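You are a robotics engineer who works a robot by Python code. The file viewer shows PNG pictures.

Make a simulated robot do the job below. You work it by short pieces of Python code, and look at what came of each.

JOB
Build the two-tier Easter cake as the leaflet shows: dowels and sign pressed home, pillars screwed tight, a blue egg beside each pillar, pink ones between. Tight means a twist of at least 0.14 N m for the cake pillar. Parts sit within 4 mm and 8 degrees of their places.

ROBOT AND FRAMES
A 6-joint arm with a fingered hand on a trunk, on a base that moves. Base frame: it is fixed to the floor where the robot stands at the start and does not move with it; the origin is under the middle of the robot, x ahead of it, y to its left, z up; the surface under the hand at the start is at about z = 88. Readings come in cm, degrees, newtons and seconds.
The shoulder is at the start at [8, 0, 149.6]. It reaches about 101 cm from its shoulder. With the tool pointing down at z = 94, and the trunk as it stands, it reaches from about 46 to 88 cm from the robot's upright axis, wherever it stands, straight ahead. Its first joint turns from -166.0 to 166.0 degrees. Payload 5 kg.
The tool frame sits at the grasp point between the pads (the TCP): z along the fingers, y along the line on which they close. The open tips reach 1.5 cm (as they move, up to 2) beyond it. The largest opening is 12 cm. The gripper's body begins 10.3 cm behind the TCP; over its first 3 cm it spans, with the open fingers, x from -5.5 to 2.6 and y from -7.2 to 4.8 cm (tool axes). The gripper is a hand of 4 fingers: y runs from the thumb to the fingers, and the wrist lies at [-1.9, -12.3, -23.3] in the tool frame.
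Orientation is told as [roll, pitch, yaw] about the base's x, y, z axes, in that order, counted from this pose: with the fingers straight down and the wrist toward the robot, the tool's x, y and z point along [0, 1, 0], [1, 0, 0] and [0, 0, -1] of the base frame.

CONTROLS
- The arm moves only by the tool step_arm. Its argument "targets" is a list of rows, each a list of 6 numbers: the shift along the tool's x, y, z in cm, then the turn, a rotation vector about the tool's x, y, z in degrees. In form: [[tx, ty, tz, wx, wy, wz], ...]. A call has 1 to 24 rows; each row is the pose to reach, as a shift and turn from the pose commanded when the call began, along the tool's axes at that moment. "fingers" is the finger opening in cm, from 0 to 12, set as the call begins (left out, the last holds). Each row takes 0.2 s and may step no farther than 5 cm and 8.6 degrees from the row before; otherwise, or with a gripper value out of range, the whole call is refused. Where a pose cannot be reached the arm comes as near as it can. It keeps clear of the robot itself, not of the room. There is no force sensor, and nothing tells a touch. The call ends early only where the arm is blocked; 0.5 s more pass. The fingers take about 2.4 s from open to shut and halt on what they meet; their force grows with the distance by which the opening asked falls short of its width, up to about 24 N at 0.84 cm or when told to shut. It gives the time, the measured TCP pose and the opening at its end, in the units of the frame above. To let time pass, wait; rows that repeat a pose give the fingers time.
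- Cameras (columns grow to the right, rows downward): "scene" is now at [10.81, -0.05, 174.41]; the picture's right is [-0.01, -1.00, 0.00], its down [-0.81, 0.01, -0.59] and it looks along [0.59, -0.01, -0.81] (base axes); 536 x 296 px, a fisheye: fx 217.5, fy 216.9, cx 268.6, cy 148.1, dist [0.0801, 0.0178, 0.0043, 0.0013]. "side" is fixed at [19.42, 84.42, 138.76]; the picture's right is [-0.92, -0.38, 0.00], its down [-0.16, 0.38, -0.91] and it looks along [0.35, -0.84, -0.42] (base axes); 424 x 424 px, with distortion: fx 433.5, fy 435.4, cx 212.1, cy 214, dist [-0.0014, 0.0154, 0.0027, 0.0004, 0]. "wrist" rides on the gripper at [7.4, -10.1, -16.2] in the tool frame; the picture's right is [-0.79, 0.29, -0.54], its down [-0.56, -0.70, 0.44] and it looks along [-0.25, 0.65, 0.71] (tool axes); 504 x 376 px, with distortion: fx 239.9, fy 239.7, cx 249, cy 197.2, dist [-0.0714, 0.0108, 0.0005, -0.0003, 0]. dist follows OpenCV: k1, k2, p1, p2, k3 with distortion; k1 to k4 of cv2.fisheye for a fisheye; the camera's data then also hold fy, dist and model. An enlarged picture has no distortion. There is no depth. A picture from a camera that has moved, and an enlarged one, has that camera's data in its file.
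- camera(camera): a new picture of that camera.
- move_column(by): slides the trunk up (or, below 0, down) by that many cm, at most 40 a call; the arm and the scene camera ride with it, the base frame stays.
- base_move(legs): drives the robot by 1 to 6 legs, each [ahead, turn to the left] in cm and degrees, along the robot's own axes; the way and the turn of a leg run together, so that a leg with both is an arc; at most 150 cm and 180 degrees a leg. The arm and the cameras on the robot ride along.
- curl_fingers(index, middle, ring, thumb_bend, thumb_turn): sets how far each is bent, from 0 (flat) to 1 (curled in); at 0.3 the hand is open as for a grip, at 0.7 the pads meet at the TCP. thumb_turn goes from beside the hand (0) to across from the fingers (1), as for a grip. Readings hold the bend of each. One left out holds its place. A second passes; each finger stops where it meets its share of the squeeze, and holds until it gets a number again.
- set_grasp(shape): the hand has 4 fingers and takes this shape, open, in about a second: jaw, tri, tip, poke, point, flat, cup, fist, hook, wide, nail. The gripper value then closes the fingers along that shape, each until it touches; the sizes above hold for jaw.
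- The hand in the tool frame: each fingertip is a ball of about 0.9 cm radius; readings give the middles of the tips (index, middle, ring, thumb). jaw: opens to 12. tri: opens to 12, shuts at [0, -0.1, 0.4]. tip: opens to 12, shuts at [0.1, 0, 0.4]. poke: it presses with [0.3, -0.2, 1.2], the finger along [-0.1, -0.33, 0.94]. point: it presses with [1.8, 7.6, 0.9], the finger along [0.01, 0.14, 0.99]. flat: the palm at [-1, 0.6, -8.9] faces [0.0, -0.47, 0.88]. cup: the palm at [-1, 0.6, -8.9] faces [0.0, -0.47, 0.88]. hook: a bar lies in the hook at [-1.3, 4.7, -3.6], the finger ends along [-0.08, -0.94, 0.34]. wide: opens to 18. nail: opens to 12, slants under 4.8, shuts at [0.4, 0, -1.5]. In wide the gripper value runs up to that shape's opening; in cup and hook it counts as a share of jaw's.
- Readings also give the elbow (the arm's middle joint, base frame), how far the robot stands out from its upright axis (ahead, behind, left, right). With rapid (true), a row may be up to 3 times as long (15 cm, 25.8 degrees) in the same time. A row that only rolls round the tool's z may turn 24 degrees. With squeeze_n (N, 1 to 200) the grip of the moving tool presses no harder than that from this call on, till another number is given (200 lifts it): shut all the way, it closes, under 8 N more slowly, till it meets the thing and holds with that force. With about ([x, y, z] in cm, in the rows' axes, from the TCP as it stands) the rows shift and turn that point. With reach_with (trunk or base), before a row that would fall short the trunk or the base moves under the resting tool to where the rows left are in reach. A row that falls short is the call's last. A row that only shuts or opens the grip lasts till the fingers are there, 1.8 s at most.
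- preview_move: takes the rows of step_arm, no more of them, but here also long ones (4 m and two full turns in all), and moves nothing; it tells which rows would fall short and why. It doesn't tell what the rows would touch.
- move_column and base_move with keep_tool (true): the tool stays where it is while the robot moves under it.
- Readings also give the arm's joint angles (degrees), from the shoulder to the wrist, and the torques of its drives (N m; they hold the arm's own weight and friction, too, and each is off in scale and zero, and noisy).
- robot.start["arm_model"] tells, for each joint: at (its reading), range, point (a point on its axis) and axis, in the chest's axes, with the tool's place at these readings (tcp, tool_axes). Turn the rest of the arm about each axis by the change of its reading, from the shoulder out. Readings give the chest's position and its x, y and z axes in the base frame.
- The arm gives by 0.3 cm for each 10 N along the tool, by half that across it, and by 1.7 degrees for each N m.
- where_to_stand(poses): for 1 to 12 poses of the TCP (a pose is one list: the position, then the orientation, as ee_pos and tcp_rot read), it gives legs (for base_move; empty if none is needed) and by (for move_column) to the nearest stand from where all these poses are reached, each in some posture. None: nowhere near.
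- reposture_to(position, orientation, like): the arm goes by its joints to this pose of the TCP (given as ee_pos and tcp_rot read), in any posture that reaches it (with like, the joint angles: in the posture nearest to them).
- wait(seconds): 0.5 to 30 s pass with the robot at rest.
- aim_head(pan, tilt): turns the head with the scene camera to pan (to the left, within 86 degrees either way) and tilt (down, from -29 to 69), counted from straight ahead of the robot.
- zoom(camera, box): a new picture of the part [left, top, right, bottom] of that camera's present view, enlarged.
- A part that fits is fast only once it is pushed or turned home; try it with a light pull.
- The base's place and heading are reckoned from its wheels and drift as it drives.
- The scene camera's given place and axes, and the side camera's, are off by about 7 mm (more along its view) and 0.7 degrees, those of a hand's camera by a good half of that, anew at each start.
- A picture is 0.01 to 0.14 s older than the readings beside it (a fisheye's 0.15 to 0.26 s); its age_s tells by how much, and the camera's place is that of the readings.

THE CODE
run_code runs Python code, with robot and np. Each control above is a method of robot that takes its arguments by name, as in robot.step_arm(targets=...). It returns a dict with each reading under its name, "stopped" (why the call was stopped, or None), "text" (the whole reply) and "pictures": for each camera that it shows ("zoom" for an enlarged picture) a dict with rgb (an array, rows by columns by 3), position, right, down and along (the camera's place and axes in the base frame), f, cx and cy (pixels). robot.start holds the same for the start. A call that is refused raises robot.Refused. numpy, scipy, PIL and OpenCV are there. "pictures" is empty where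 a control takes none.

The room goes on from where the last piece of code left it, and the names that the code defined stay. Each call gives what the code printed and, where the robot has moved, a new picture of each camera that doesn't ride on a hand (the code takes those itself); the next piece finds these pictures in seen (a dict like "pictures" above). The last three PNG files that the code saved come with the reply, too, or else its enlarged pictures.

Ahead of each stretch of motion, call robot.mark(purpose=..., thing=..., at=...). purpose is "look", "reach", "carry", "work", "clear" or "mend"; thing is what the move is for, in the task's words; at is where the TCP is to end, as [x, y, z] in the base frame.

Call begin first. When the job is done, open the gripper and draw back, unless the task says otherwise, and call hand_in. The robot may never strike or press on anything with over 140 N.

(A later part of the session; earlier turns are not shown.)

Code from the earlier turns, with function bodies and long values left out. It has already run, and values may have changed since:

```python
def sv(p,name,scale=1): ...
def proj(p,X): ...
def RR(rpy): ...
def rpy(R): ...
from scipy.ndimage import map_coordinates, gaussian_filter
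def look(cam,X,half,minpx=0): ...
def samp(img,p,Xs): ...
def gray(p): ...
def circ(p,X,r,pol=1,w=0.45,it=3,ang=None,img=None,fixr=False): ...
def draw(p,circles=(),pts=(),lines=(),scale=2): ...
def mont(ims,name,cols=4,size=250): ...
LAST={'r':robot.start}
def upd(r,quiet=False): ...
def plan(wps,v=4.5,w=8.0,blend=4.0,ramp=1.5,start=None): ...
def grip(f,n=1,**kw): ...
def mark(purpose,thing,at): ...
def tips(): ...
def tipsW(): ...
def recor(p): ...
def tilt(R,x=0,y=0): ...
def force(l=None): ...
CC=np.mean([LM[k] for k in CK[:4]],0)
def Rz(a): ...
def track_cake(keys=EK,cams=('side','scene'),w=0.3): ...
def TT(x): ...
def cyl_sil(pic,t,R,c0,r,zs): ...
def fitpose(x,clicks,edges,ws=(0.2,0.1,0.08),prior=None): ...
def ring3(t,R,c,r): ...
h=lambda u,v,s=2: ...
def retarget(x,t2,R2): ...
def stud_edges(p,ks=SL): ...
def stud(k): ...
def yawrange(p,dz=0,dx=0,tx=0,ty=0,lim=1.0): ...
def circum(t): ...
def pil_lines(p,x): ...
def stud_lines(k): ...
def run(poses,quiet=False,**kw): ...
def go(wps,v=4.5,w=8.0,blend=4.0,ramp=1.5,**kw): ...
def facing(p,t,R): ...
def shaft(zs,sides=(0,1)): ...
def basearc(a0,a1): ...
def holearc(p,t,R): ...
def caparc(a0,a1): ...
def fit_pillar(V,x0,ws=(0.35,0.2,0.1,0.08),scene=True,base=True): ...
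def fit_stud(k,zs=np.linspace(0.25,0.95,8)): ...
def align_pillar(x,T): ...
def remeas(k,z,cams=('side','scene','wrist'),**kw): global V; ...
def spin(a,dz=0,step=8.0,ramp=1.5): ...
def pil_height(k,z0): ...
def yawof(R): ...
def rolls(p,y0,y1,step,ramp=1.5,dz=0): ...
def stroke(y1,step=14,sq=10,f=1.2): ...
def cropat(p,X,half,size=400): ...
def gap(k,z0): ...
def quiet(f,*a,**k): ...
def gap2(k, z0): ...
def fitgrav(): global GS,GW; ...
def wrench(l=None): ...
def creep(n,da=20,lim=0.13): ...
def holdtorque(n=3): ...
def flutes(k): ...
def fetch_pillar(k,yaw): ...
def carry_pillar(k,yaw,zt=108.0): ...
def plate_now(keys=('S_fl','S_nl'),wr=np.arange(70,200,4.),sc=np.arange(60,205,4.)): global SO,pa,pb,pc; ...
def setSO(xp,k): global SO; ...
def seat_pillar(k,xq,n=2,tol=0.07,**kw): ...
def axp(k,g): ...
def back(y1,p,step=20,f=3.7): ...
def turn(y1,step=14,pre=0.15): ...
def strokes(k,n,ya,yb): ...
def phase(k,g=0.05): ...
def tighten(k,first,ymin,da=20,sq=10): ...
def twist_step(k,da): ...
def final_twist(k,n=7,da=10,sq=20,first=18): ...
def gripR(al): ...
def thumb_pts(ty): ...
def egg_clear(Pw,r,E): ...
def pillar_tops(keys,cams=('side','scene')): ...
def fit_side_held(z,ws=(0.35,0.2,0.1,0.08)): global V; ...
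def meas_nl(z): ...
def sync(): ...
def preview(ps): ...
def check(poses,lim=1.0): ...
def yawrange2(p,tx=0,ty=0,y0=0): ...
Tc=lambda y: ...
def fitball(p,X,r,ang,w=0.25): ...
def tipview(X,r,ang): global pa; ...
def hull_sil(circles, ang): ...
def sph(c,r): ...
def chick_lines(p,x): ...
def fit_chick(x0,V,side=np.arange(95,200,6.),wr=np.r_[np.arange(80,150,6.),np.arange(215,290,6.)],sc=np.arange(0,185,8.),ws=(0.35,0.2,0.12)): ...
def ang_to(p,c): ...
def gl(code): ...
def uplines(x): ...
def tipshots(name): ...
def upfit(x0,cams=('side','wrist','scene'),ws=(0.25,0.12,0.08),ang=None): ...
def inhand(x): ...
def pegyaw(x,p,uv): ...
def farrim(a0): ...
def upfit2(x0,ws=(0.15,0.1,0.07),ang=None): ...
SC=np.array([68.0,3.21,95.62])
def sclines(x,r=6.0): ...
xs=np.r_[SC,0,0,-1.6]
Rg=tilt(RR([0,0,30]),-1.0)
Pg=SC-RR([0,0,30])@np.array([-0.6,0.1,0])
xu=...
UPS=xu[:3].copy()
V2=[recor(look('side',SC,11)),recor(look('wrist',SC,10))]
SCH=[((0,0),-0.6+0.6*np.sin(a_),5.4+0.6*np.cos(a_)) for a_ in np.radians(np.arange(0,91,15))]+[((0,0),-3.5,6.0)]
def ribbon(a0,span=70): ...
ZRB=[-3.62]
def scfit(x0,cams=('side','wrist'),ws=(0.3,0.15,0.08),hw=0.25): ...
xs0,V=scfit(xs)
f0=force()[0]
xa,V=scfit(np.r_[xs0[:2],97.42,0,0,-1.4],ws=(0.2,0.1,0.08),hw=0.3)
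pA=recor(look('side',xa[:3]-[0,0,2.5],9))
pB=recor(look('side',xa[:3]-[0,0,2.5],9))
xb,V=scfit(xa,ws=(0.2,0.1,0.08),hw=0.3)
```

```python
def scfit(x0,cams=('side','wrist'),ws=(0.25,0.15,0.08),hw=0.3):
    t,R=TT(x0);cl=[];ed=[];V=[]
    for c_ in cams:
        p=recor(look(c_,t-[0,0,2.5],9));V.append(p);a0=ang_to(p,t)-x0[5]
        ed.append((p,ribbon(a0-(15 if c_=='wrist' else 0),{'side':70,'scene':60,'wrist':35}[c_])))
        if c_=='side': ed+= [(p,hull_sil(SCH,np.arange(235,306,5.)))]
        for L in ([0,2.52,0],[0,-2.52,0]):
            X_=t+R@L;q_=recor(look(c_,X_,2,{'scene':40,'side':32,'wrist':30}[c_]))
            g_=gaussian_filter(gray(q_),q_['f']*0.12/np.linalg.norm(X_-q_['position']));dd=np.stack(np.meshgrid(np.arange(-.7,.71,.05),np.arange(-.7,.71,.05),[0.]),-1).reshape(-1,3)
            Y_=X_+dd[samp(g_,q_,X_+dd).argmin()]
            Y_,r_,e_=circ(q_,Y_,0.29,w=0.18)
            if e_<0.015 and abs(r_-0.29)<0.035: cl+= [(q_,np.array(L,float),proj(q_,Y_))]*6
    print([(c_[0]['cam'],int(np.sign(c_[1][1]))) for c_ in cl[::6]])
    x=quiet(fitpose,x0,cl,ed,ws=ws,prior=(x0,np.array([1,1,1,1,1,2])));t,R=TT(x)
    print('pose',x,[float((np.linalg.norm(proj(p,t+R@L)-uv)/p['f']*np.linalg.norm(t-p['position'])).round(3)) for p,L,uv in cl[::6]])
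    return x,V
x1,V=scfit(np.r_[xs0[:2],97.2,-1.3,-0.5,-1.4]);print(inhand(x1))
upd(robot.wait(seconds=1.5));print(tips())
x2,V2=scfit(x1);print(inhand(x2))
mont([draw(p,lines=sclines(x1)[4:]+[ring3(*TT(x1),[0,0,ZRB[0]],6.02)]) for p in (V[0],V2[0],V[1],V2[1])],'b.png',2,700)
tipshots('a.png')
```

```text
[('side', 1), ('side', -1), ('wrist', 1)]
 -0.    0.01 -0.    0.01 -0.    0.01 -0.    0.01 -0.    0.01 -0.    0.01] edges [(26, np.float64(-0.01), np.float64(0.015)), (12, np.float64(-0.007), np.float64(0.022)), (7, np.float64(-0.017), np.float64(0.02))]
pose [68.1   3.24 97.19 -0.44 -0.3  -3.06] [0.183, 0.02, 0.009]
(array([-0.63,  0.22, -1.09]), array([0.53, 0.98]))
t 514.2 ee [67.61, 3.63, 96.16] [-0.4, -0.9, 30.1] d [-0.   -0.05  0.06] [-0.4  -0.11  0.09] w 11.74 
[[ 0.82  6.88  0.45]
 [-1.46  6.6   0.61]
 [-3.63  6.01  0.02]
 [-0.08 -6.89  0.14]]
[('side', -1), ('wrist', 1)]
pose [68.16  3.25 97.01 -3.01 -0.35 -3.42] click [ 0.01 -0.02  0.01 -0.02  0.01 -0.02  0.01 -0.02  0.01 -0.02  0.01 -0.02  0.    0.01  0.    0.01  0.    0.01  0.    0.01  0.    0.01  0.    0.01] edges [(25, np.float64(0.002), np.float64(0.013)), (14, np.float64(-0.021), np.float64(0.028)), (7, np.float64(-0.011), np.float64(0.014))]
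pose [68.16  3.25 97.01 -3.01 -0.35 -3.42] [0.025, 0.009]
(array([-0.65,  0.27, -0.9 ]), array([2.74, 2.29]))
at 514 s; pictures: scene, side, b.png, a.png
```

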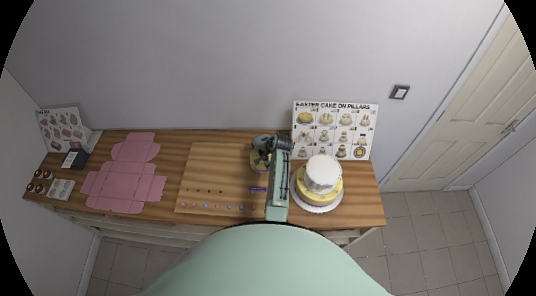

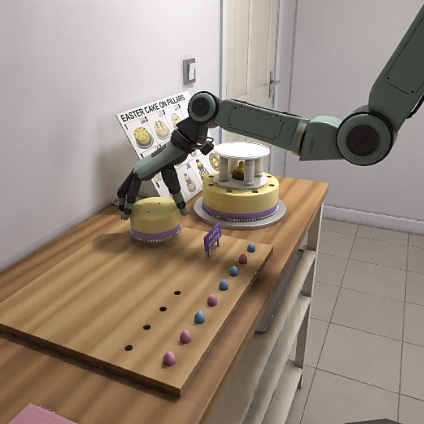

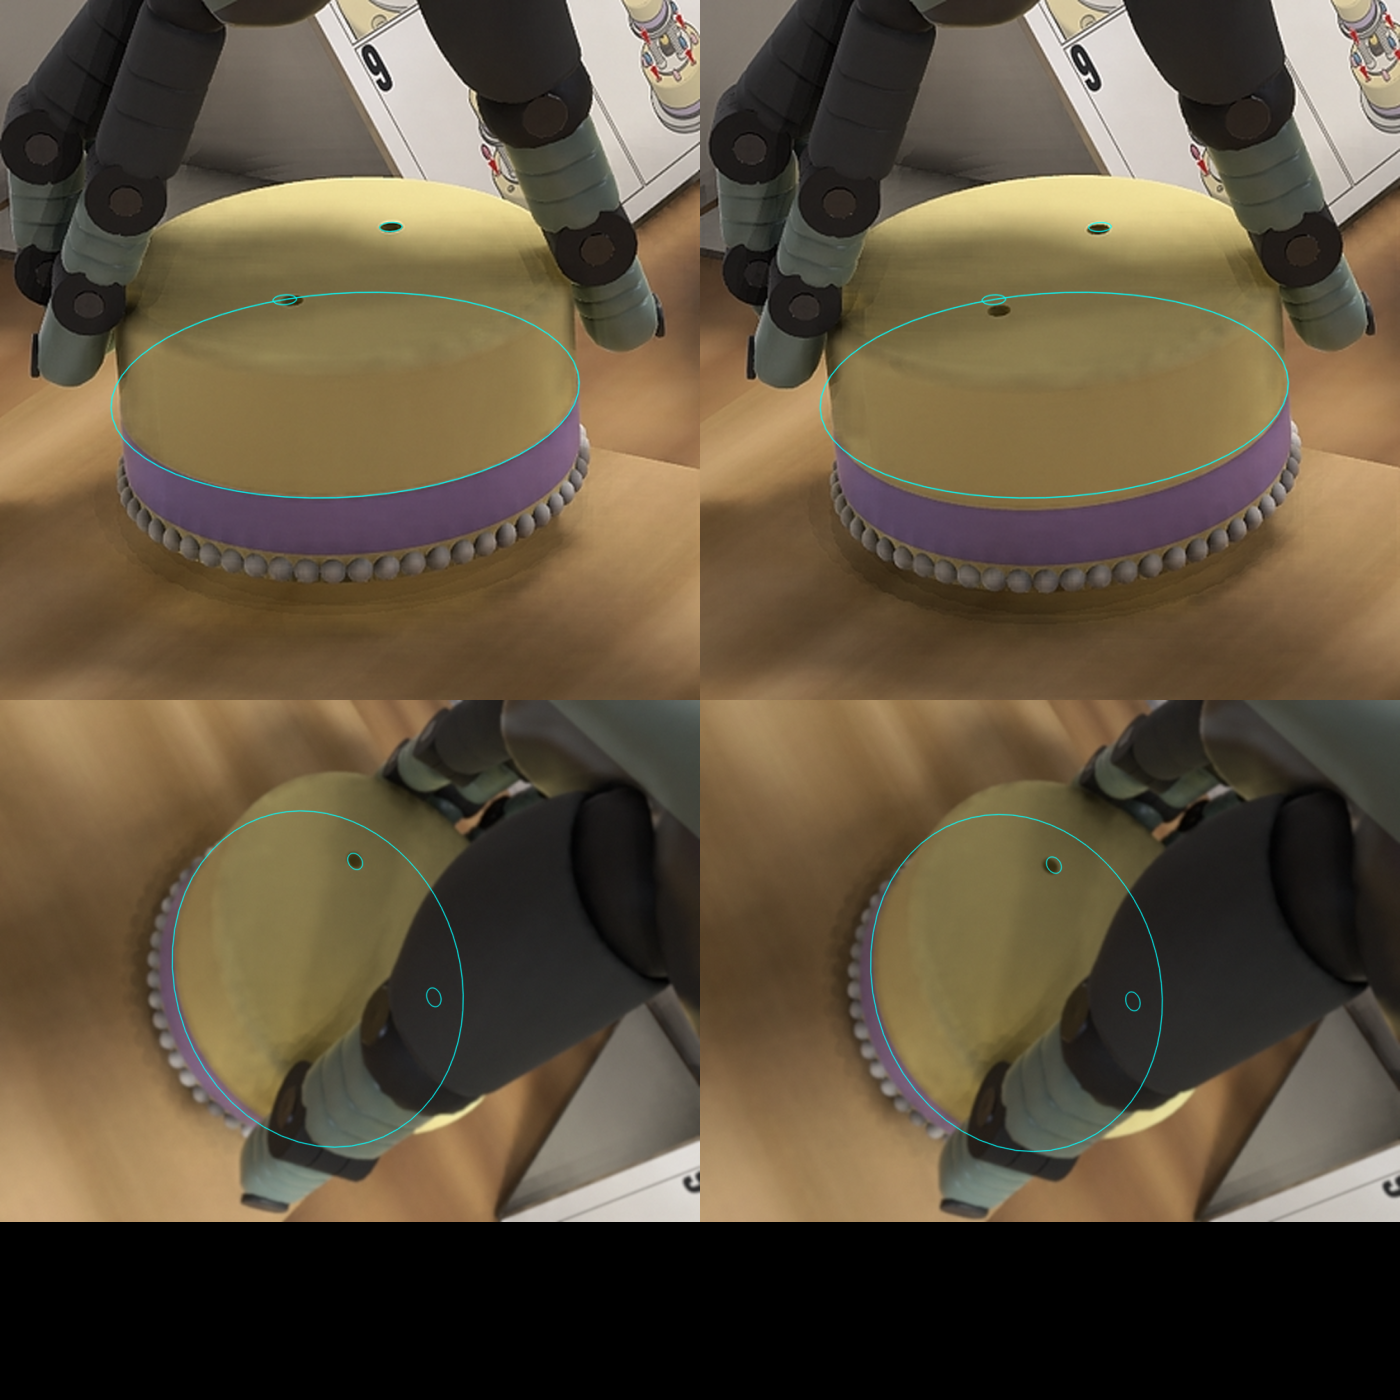

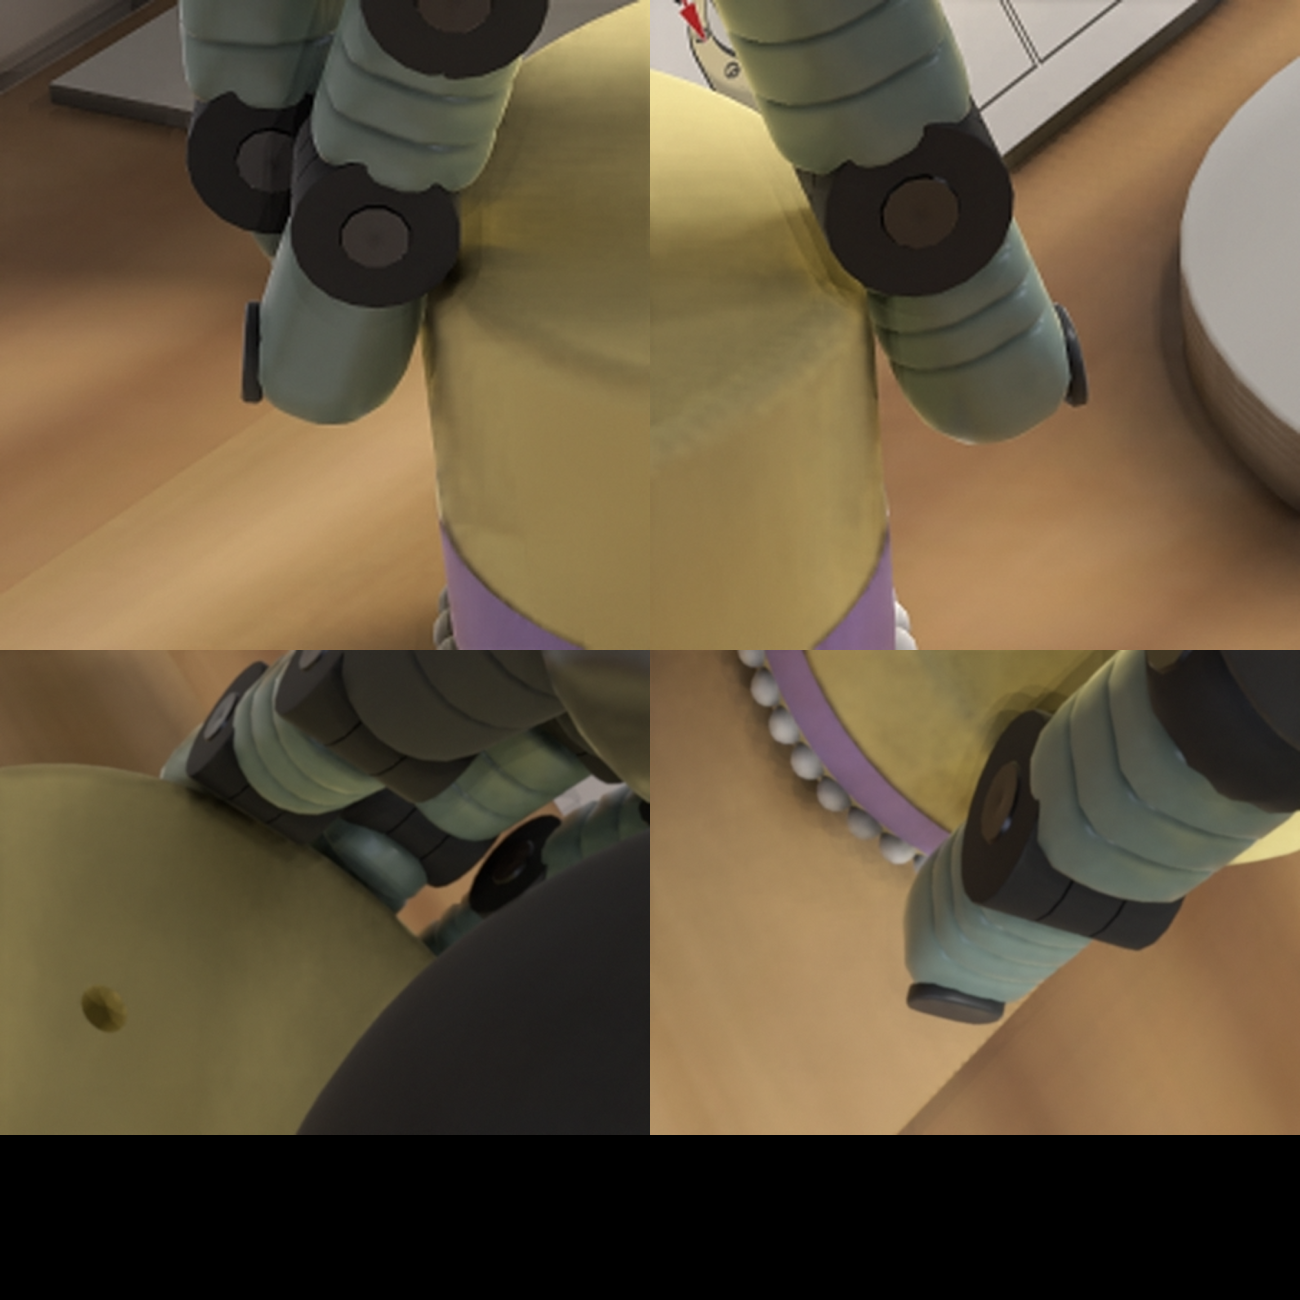

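```python
grip(10.0,n=3,squeeze_n=10)
print(tips())
x1,V=scfit(x2+[0,0,-0.08,-0.5,0,1.5]);print(inhand(x1))
upd(robot.wait(seconds=1.5));print(tips())
x2,V2=scfit(x1);print(inhand(x2))
mont([draw(p,lines=sclines(x1)[4:]+[ring3(*TT(x1),[0,0,ZRB[0]],6.02)]) for p in (V[0],V2[0],V[1],V2[1])],'b.png',2,700)
tipshots('a.png')
```

```text
t 515.3 ee [67.61, 3.63, 96.17] [-0.4, -0.9, 30.1] d [-0.   -0.05  0.07] [-0.4  -0.11  0.09] w 11.83 
[[ 0.79  6.73  0.4 ]
 [-1.27  6.39  0.43]
 [-3.63  6.01  0.02]
 [-0.05 -7.06  0.17]]
[('side', 1), ('side', -1), ('wrist', 1)]
 -0.01  0.01 -0.01  0.01 -0.01  0.01 -0.01  0.01 -0.01  0.01 -0.01  0.01] edges [(25, np.float64(0.004), np.float64(0.009)), (11, np.float64(-0.005), np.float64(0.035)), (8, np.float64(-0.011), np.float64(0.025))]
pose [68.02  3.12 96.97 -1.06  2.48 -3.53] [0.209, 0.005, 0.013]
(array([-0.69,  0.09, -0.86]), array([-0.4 ,  3.66]))
t 516.8 ee [67.61, 3.63, 96.16] [-0.4, -0.9, 30.1] d [-0.   -0.05  0.06] [-0.4  -0.11  0.09] w 11.78 
[[ 0.79  6.73  0.4 ]
 [-1.44  6.33  0.41]
 [-3.63  6.01  0.02]
 [-0.04 -6.99  0.19]]
[('side', 1), ('side', -1), ('wrist', 1)]
 -0.01  0.01 -0.01  0.01 -0.01  0.01 -0.01  0.01 -0.01  0.01 -0.01  0.01] edges [(26, np.float64(0.0), np.float64(0.009)), (10, np.float64(-0.011), np.float64(0.038)), (7, np.float64(-0.01), np.float64(0.026))]
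pose [68.02  3.11 96.88 -0.73  3.12 -4.46] [0.239, 0.004, 0.014]
(array([-0.69,  0.08, -0.78]), array([-1.04,  4.03]))
at 517 s; pictures: scene, side, b.png, a.png
```

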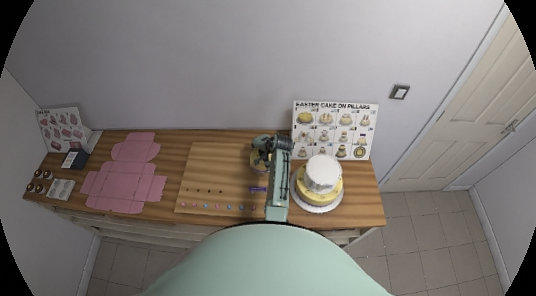

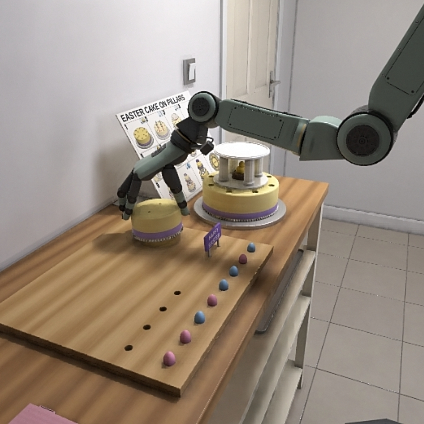

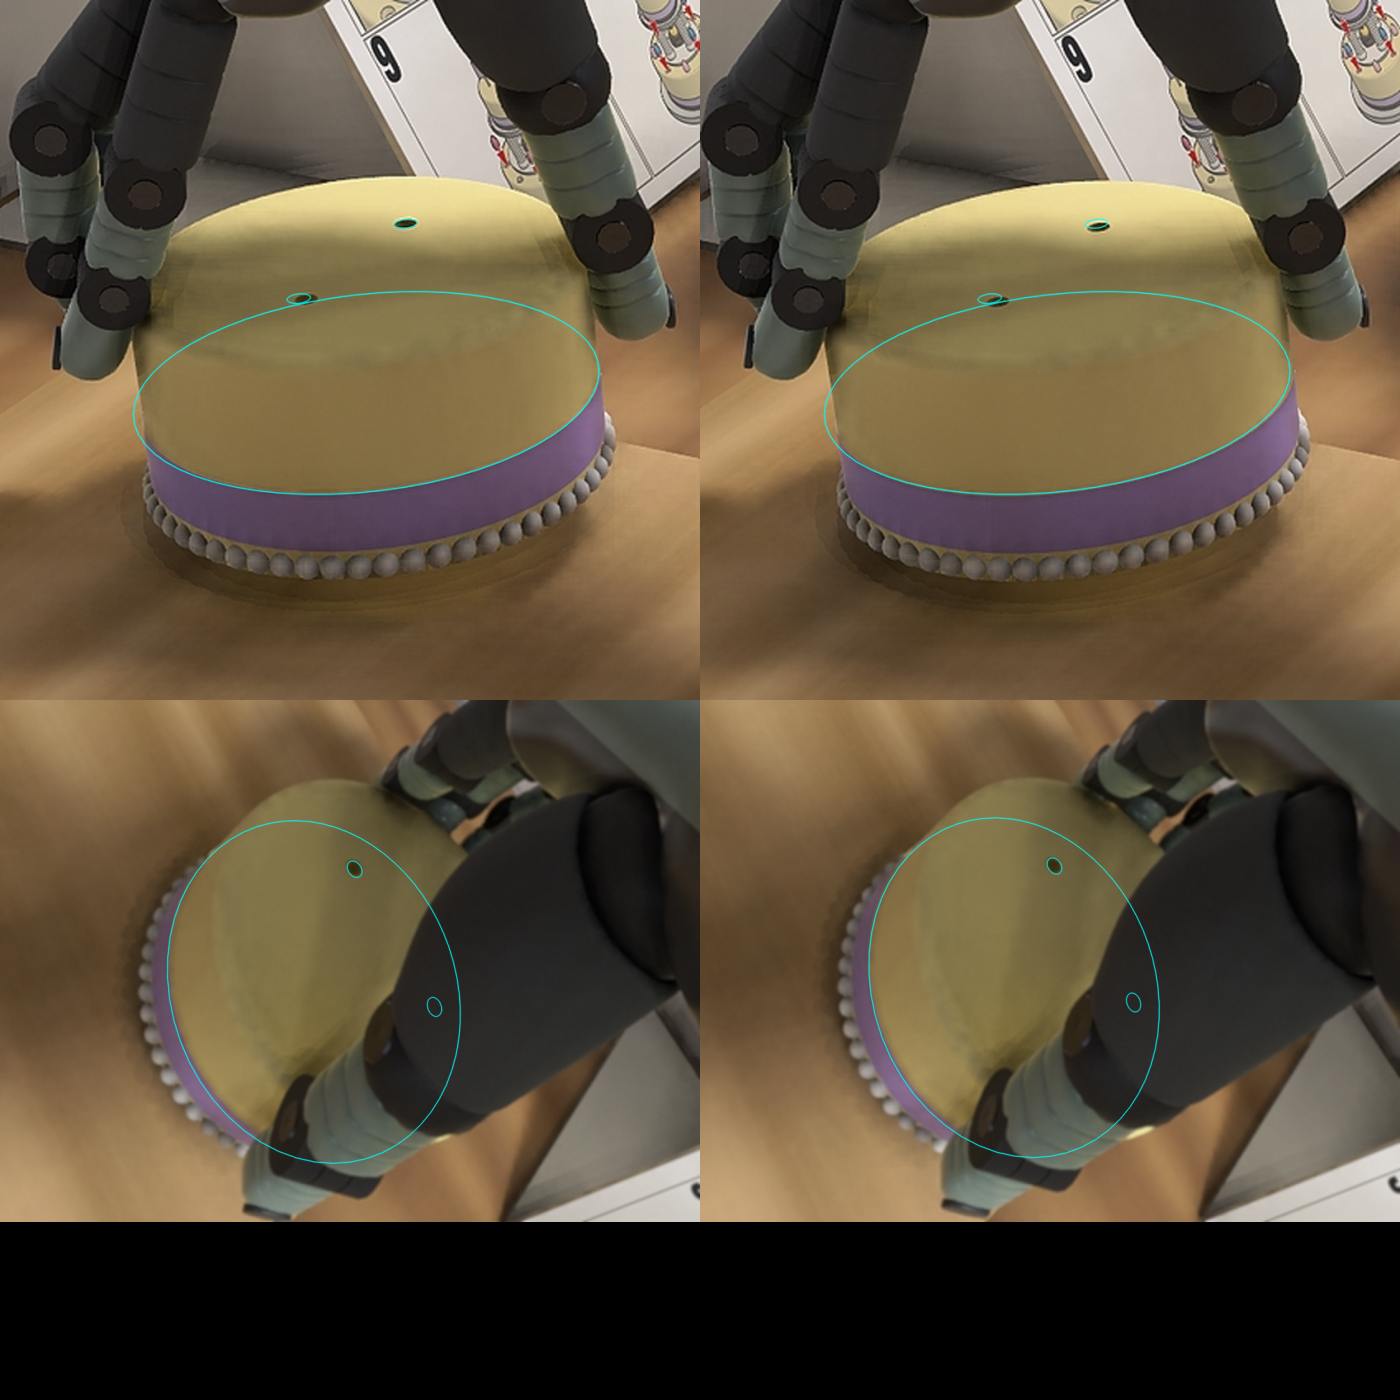

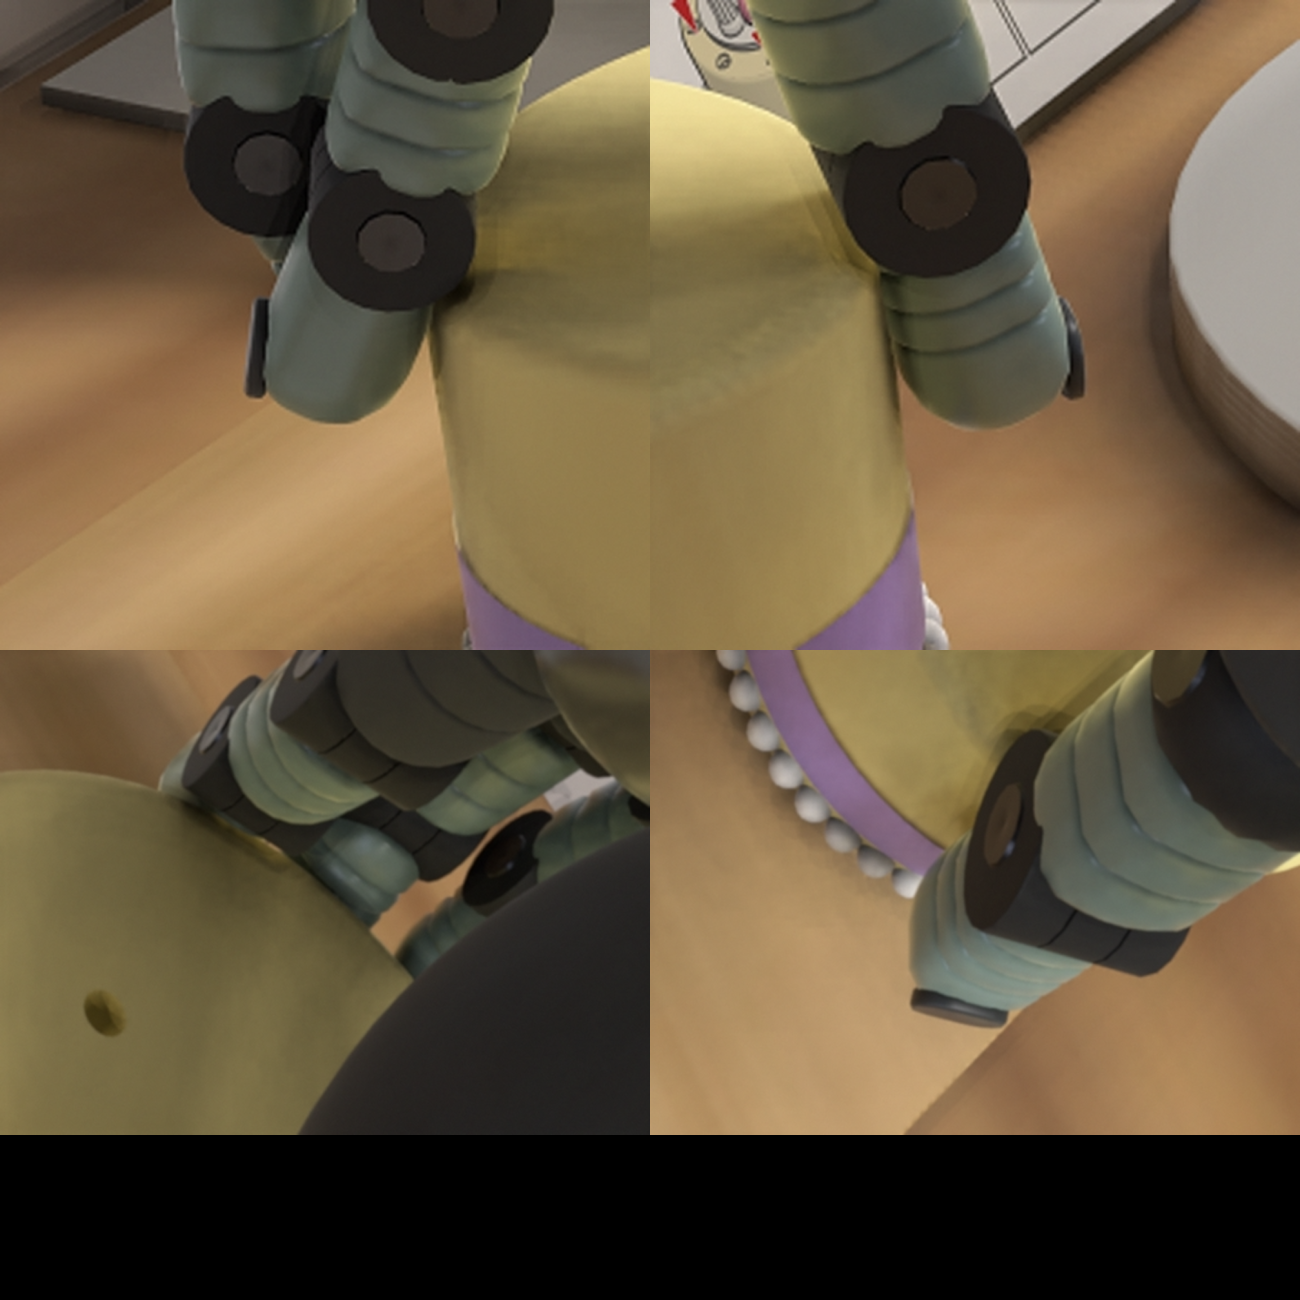

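```python
mark('mend','small cake',Pg)
xq=x2.copy();xq[5]=-1.5
t,R=TT(xq);Pt,Rt=retarget(xq,np.array([t[0]-0.15,t[1],95.57]),Rz(-1.5));print(Pt,rpy(Rt))
go([(Pt,Rt,0.6)],w=1.5)
print(force()[0])
grip(13.2)
xs0,V=scfit(np.r_[t[0]-0.2,t[1],95.62,0,0,-1.5],cams=('side',))
hs=[]
for s_ in (1,-1):
    X_=xs0[:3]+[0,2.52*s_,0];X_[2]=95.62;q_=recor(look('side',X_,2,32));Y_,r_,e_=circ(q_,X_,0.29,w=0.25);hs.append(Y_);print(Y_,r_,e_)
mont([draw(V[0],circles=[(Y_,0.29) for Y_ in hs]+[(np.mean(hs,0)-[0,0,3.62],6.02)])],'a.png',1,900)
```

```text
[67.51  3.69 94.77] [-0.97 -4.06 30.04]
t 517.8 ee [67.64, 3.55, 94.81] [-1.4, -4.0, 30.2] d [ 0.13 -0.14  0.04] [-0.4  -0.17  0.13] w 11.85 
[ 0.21  0.03 -3.49]
t 519.3 ee [67.51, 3.48, 94.77] [-1.5, -3.9, 30.1] d [ 0.   -0.21 -0.  ] [-0.54 -0.13  0.02] w 13.18 
[('side', 1), ('side', -1)]
pose [67.76  3.12 95.7  -0.06  0.   -1.93] click [-0.   -0.01 -0.   -0.01 -0.   -0.01 -0.   -0.01 -0.   -0.01 -0.   -0.01 -0.   -0.03 -0.   -0.03 -0.   -0.03 -0.   -0.03 -0.   -0.03 -0.   -0.03] edges [(29, np.float64(-0.001), np.float64(0.007)), (15, np.float64(-0.012), np.float64(0.012))]
pose [67.76  3.12 95.7  -0.06  0.   -1.93] [0.006, 0.029]
[67.95  5.51 95.62] 0.2904363039401778 0.009460388634368754
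[67.73  0.51 95.62] 0.2914761864228382 0.008263307390444313
at 519 s; pictures: scene, side, a.png
```

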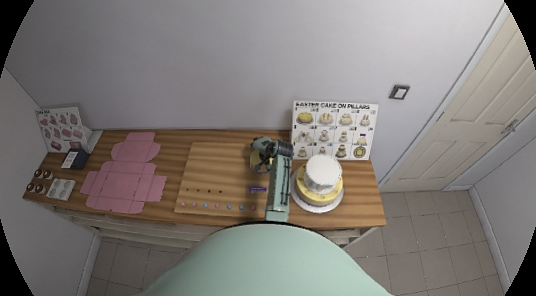

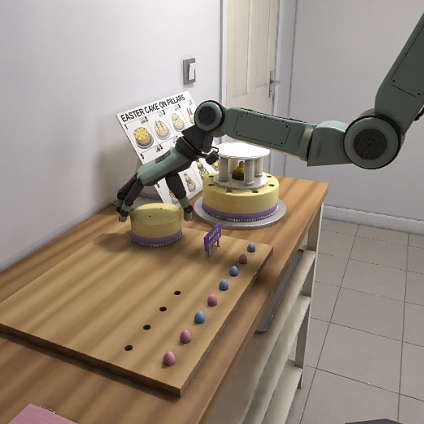

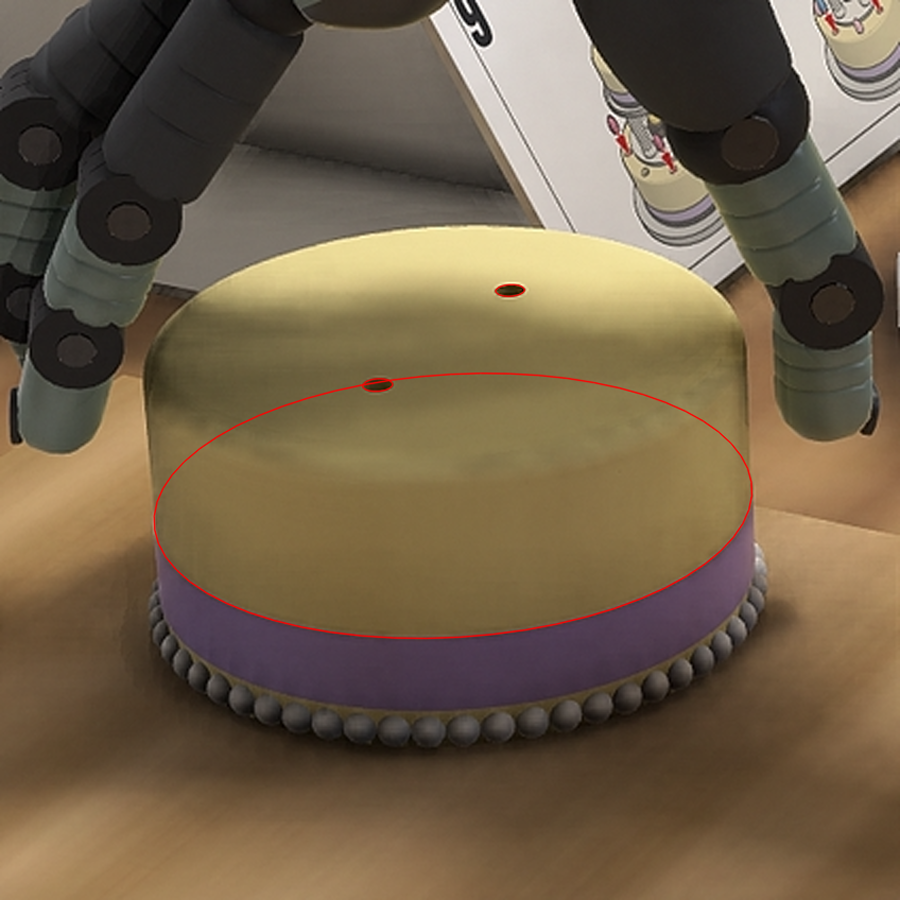

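```python
SC=np.mean(hs,0);SY=np.degrees(np.arctan2(*(hs[0]-hs[1])[1::-1]))-90;print(SC,SY)
Rg=tilt(RR([0,0,29]),0.5)
Pg=SC-RR([0,0,29])@np.array([-0.65,0.05,0]);Pg[2]=94.12
Rl=Rz(-0.7-SY)@Rg;IHt=(SC-Pg)@Rg+[0,0,0.35]
TG=np.r_[(0.5*(UPS+CC))[:2],105.24+6.0]
Ph=TG+[0,0,1.1]-Rl@IHt
ps=plan([(Pg+[0,0,4],Rg,2.0),(Pg+[-2,-2,15],Rl,3.5),(np.array([61,-9,112.8]),Rl,3.8),(np.r_[Ph[:2],112.6],Rl,3.0),(Ph,Rl,1.5)],blend=5,ramp=2,start=(Pg,Rg))
go([(Pg,Rg,0.6)],w=2)
grip(10.0,squeeze_n=10.5)
print(tips());tipshots('a.png')
mark('carry','small cake',TG-Rl@IHt)
run(check(ps))
print(tips(),force()[0])
track_cake(cams=('side','scene','wrist'))
xa,V=scfit(np.r_[TG+[0,0,1.1],0,0,-0.7],cams=('side','wrist','scene'),ws=(0.3,0.15,0.08));print(inhand(xa),xa[:3]-TG)
mont([draw(p,lines=sclines(xa)[3:]+[ring3(*TT(xa),[0,0,ZRB[0]],6.02)],circles=[(UPS+[0,0,.25],6.85)]) for p in V],'b.png',3,660)
tipshots('c.png')
```

```text
[67.84  3.01 95.62] -2.4193371405707182
t 520.6 ee [67.48, 3.35, 94.11] [-0.4, 0.1, 29.2] d [-0.   -0.2  -0.01] [-0.15 -0.54  0.2 ] w 13.18 
t 521.5 ee [67.47, 3.44, 94.22] [-0.2, 0.4, 29.2] d [-0.01 -0.11  0.1 ] [-0.13 -0.18  0.2 ] w 12.12 
[[ 0.8   7.05  0.36]
 [-1.39  6.72  0.58]
 [-3.52  6.48  0.  ]
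 [-0.01 -7.06  0.18]]
t 525.2 ee [55.04, -22.29, 111.18] [-0.3, 0.4, 30.8] d [-0.13 -0.21 -0.01] [-0.21 -0.24  0.08] w 11.85 
[[ 0.7   6.94  0.27]
 [-1.34  6.47  0.49]
 [-3.52  6.48  0.  ]
 [-0.1  -7.29  0.09]] [ 0.26 -0.09 -4.3 ]
cake [ 55.51 -22.57   0.73] change [-0.01  0.   -0.03] n {'side': 4, 'scene': 4, 'wrist': 4} maxres 0.015
[('wrist', 1), ('scene', 1)]
pose [ 55.32 -22.81 112.4    2.84   1.19  -1.76] click [-0.   -0.06 -0.   -0.06 -0.   -0.06 -0.   -0.06 -0.   -0.06 -0.   -0.06 -0.    0.   -0.    0.   -0.    0.   -0.    0.   -0.    0.   -0.    0.  ] edges [(13, np.float64(-0.005), np.float64(0.012)), (11, np.float64(0.001), np.float64(0.022)), (7, np.float64(0.018), np.float64(0.021)), (17, np.float64(0.007), np.float64(0.023))]
pose [ 55.32 -22.81 112.4    2.84   1.19  -1.76] [0.06, 0.006]
(array([-0.71, -0.25, -1.2 ]), array([-3.04, -0.97])) [-0.22 -0.2   1.16]
at 525 s; pictures: scene, side, a.png, b.png, c.png
```

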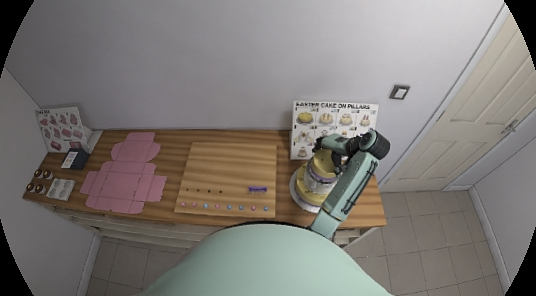

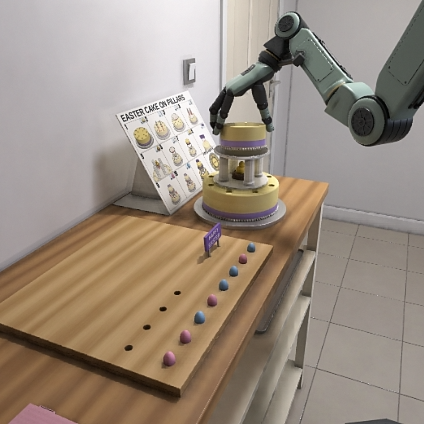

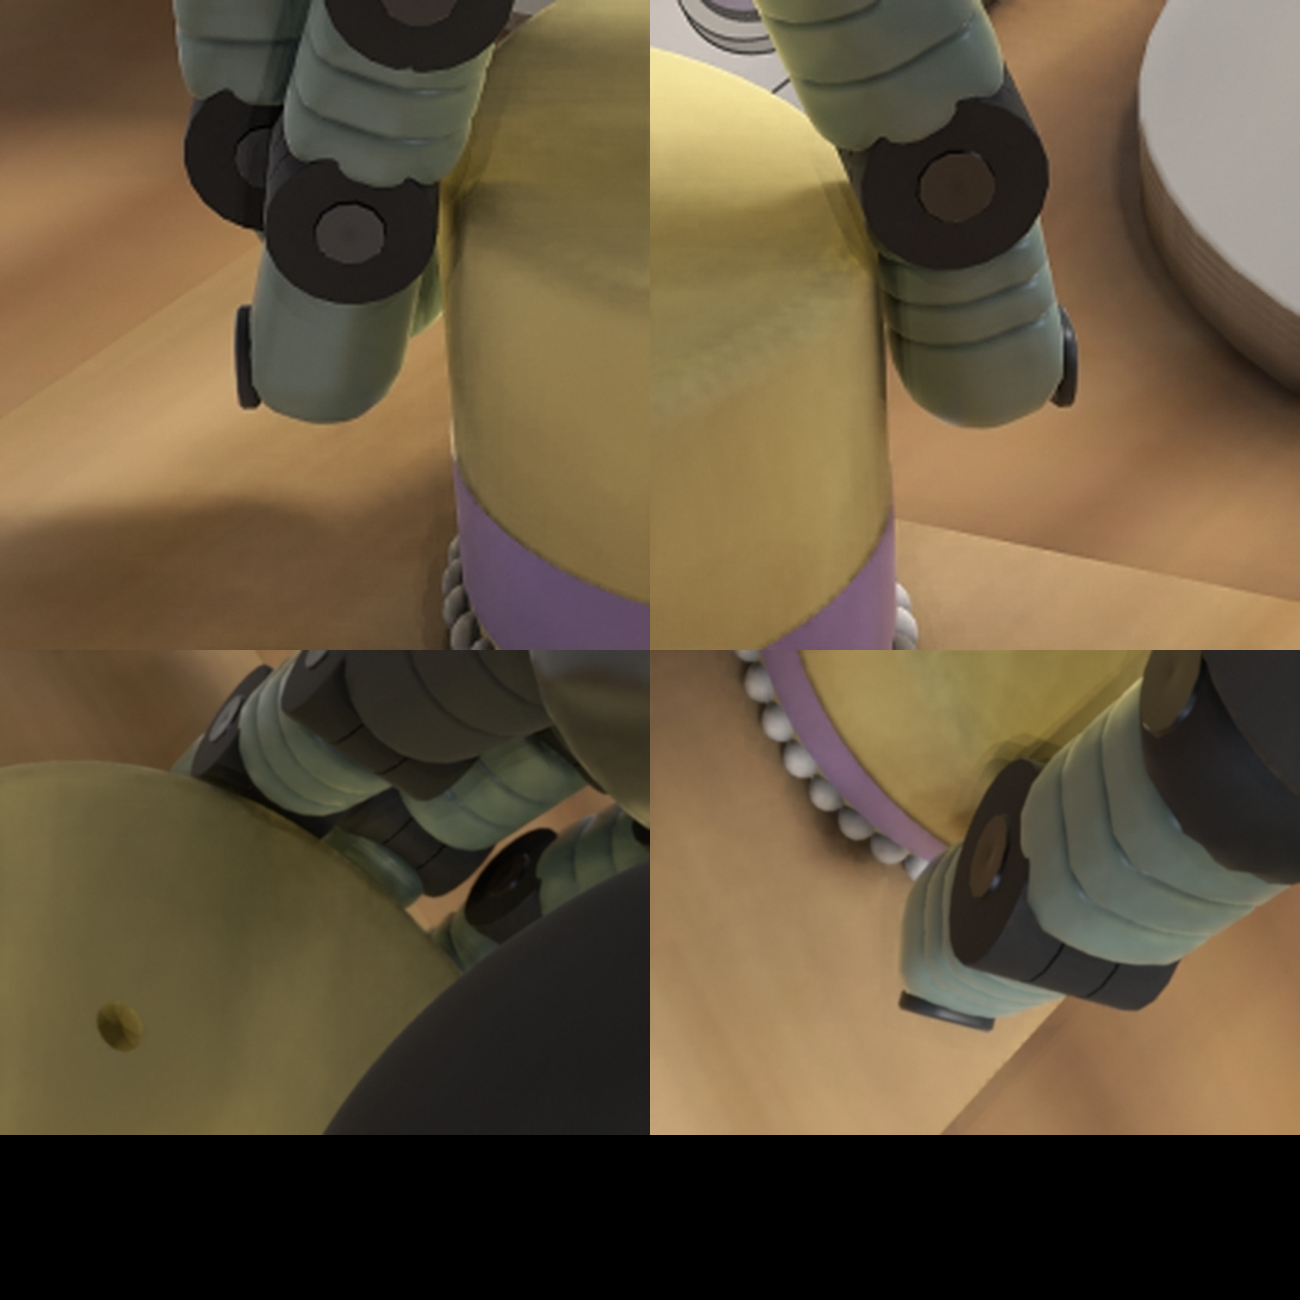

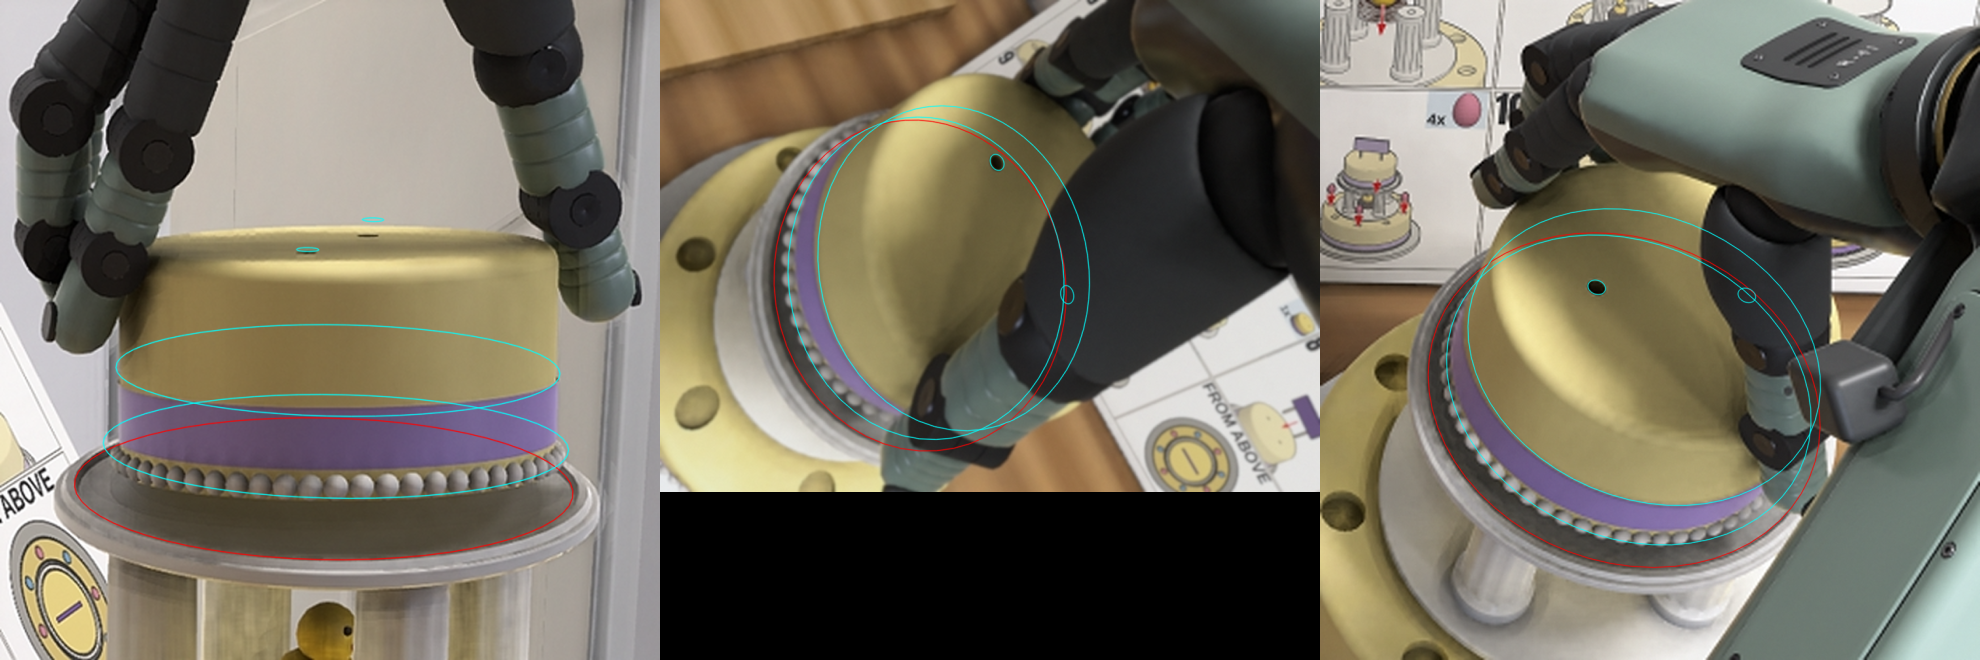

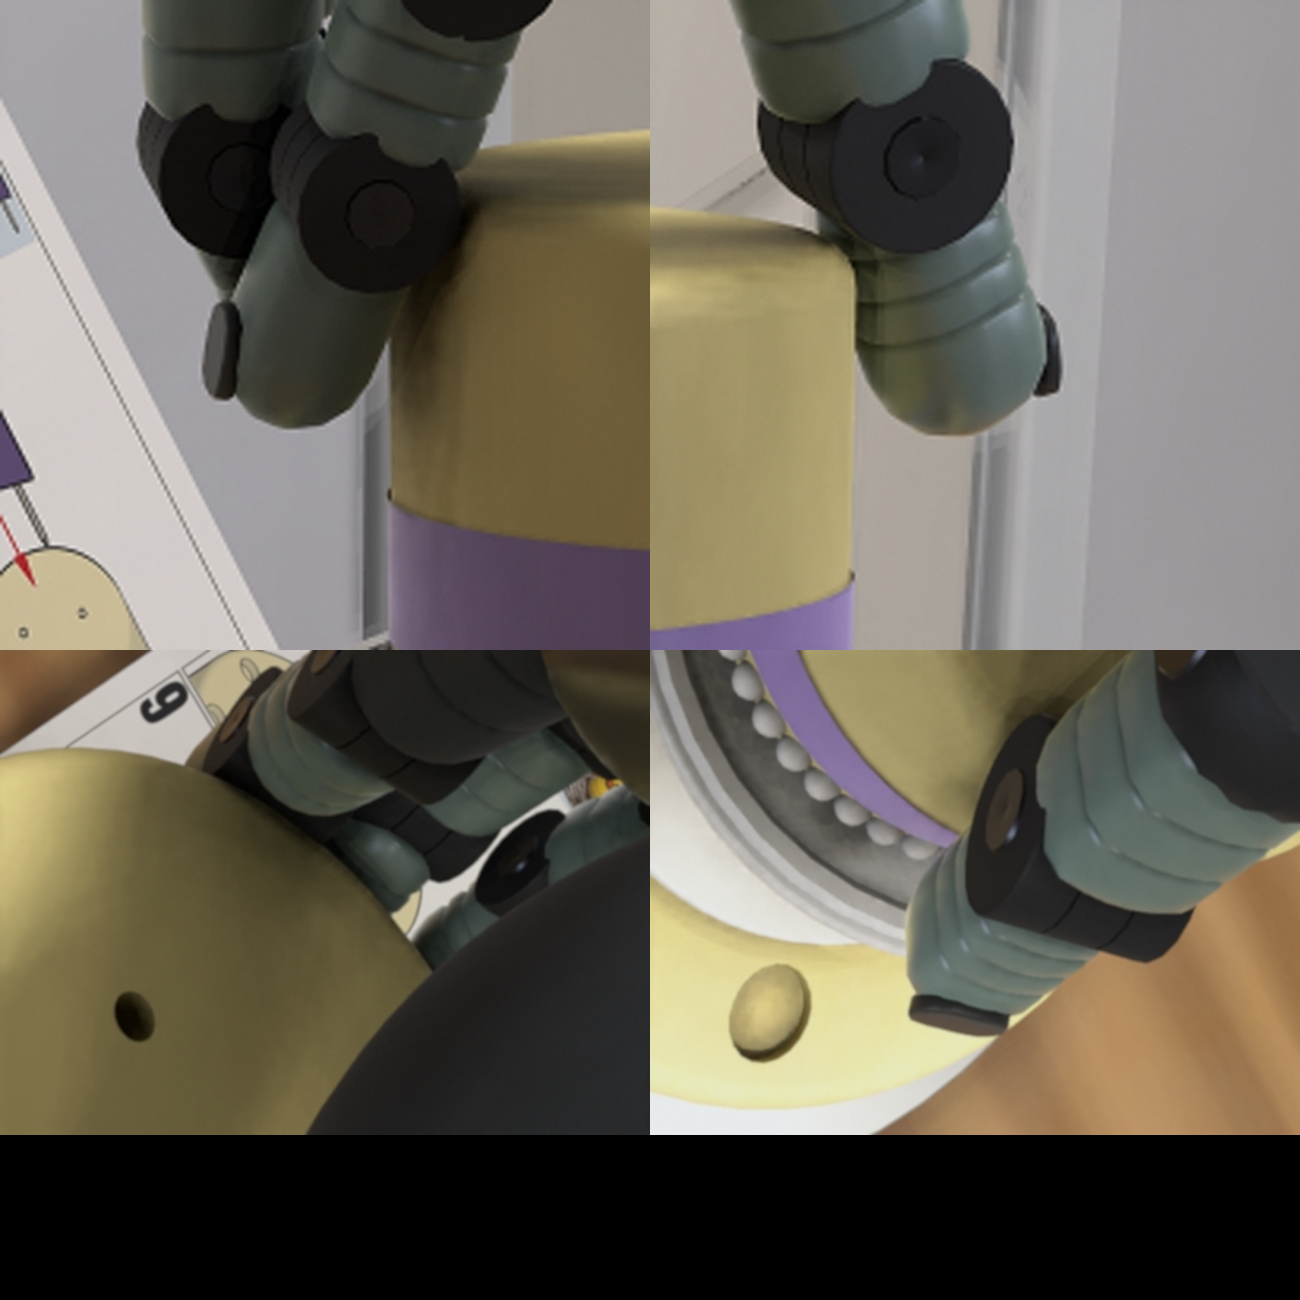

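```python
def scfit2(x0,V,cl=(),ws=(0.3,0.15,0.08)):
    t,R=TT(x0);ed=[]
    for p in V:
        c_=p['cam'];a0=ang_to(p,t)-x0[5]
        ed.append((p,ribbon(a0-(15 if c_=='wrist' else 0),{'side':75,'scene':55,'wrist':35}[c_])))
        if c_=='side': ed+= [(p,hull_sil(SCH,np.arange(255,286,3.))),(p,lambda p,t,R:cyl_sil(p,t,R,(0,0),6.02,np.arange(-5,-3.1,0.2)))]
    return fitpose(x0,list(cl),ed,ws=ws,prior=(x0,np.array([1,1,1,5,5,3])))
def holeclick(cam,X_,L):
    q_=recor(look(cam,X_,2,{'scene':40,'side':32,'wrist':30}[cam]));Y_,r_,e_=circ(q_,X_,0.29,w=0.2);return (q_,np.array(L,float),proj(q_,Y_))
t,R=TT(xa);h1_=t+R@[0,2.52,0]
sc_=424/660
cl=[holeclick('wrist',h1_,[0,2.52,0]),holeclick('scene',h1_,[0,2.52,0]),(V[0],np.array([0,-2.52,0.]),(np.array([368,235.5])+.5)*V[0]['rgb'].shape[1]/660-.5)]
xb=scfit2(np.r_[55.35,-22.9,112.15,8,2,-1.5],V,cl);print(inhand(xb),xb[:3]-TG)
t,R=TT(xb);B_=ring3(t,R,[0,0,-6],6.0);print('bottom centre',t+R@[0,0,-6]-[*TG[:2],105.24],'lowest',B_[B_[:,2].argmin()])
mont([draw(p,lines=sclines(xb)[3:]+[ring3(*TT(xb),[0,0,ZRB[0]],6.02)],circles=[(UPS+[0,0,.25],6.85)]) for p in V],'b.png',3,660)
sv(look('side',t-[0,0,3],8),'a.png',2.5)
```

```text
pose [ 55.44 -22.76 112.15   7.21   3.67   1.07] click [-0.05 -0.07 -0.05  0.01 -0.13 -0.02] edges [(31, np.float64(-0.001), np.float64(0.007)), (10, np.float64(0.004), np.float64(0.011)), (11, np.float64(0.015), np.float64(0.019)), (15, np.float64(0.014), np.float64(0.014)), (23, np.float64(-0.014), np.float64(0.014))]
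(array([-0.73, -0.12, -0.96]), array([-8.06, -0.94])) [-0.1  -0.15  0.91]
bottom centre [-0.49  0.6   0.97] lowest [ 57.57 -27.4  105.37]
at 525 s; pictures: b.png, a.png
```

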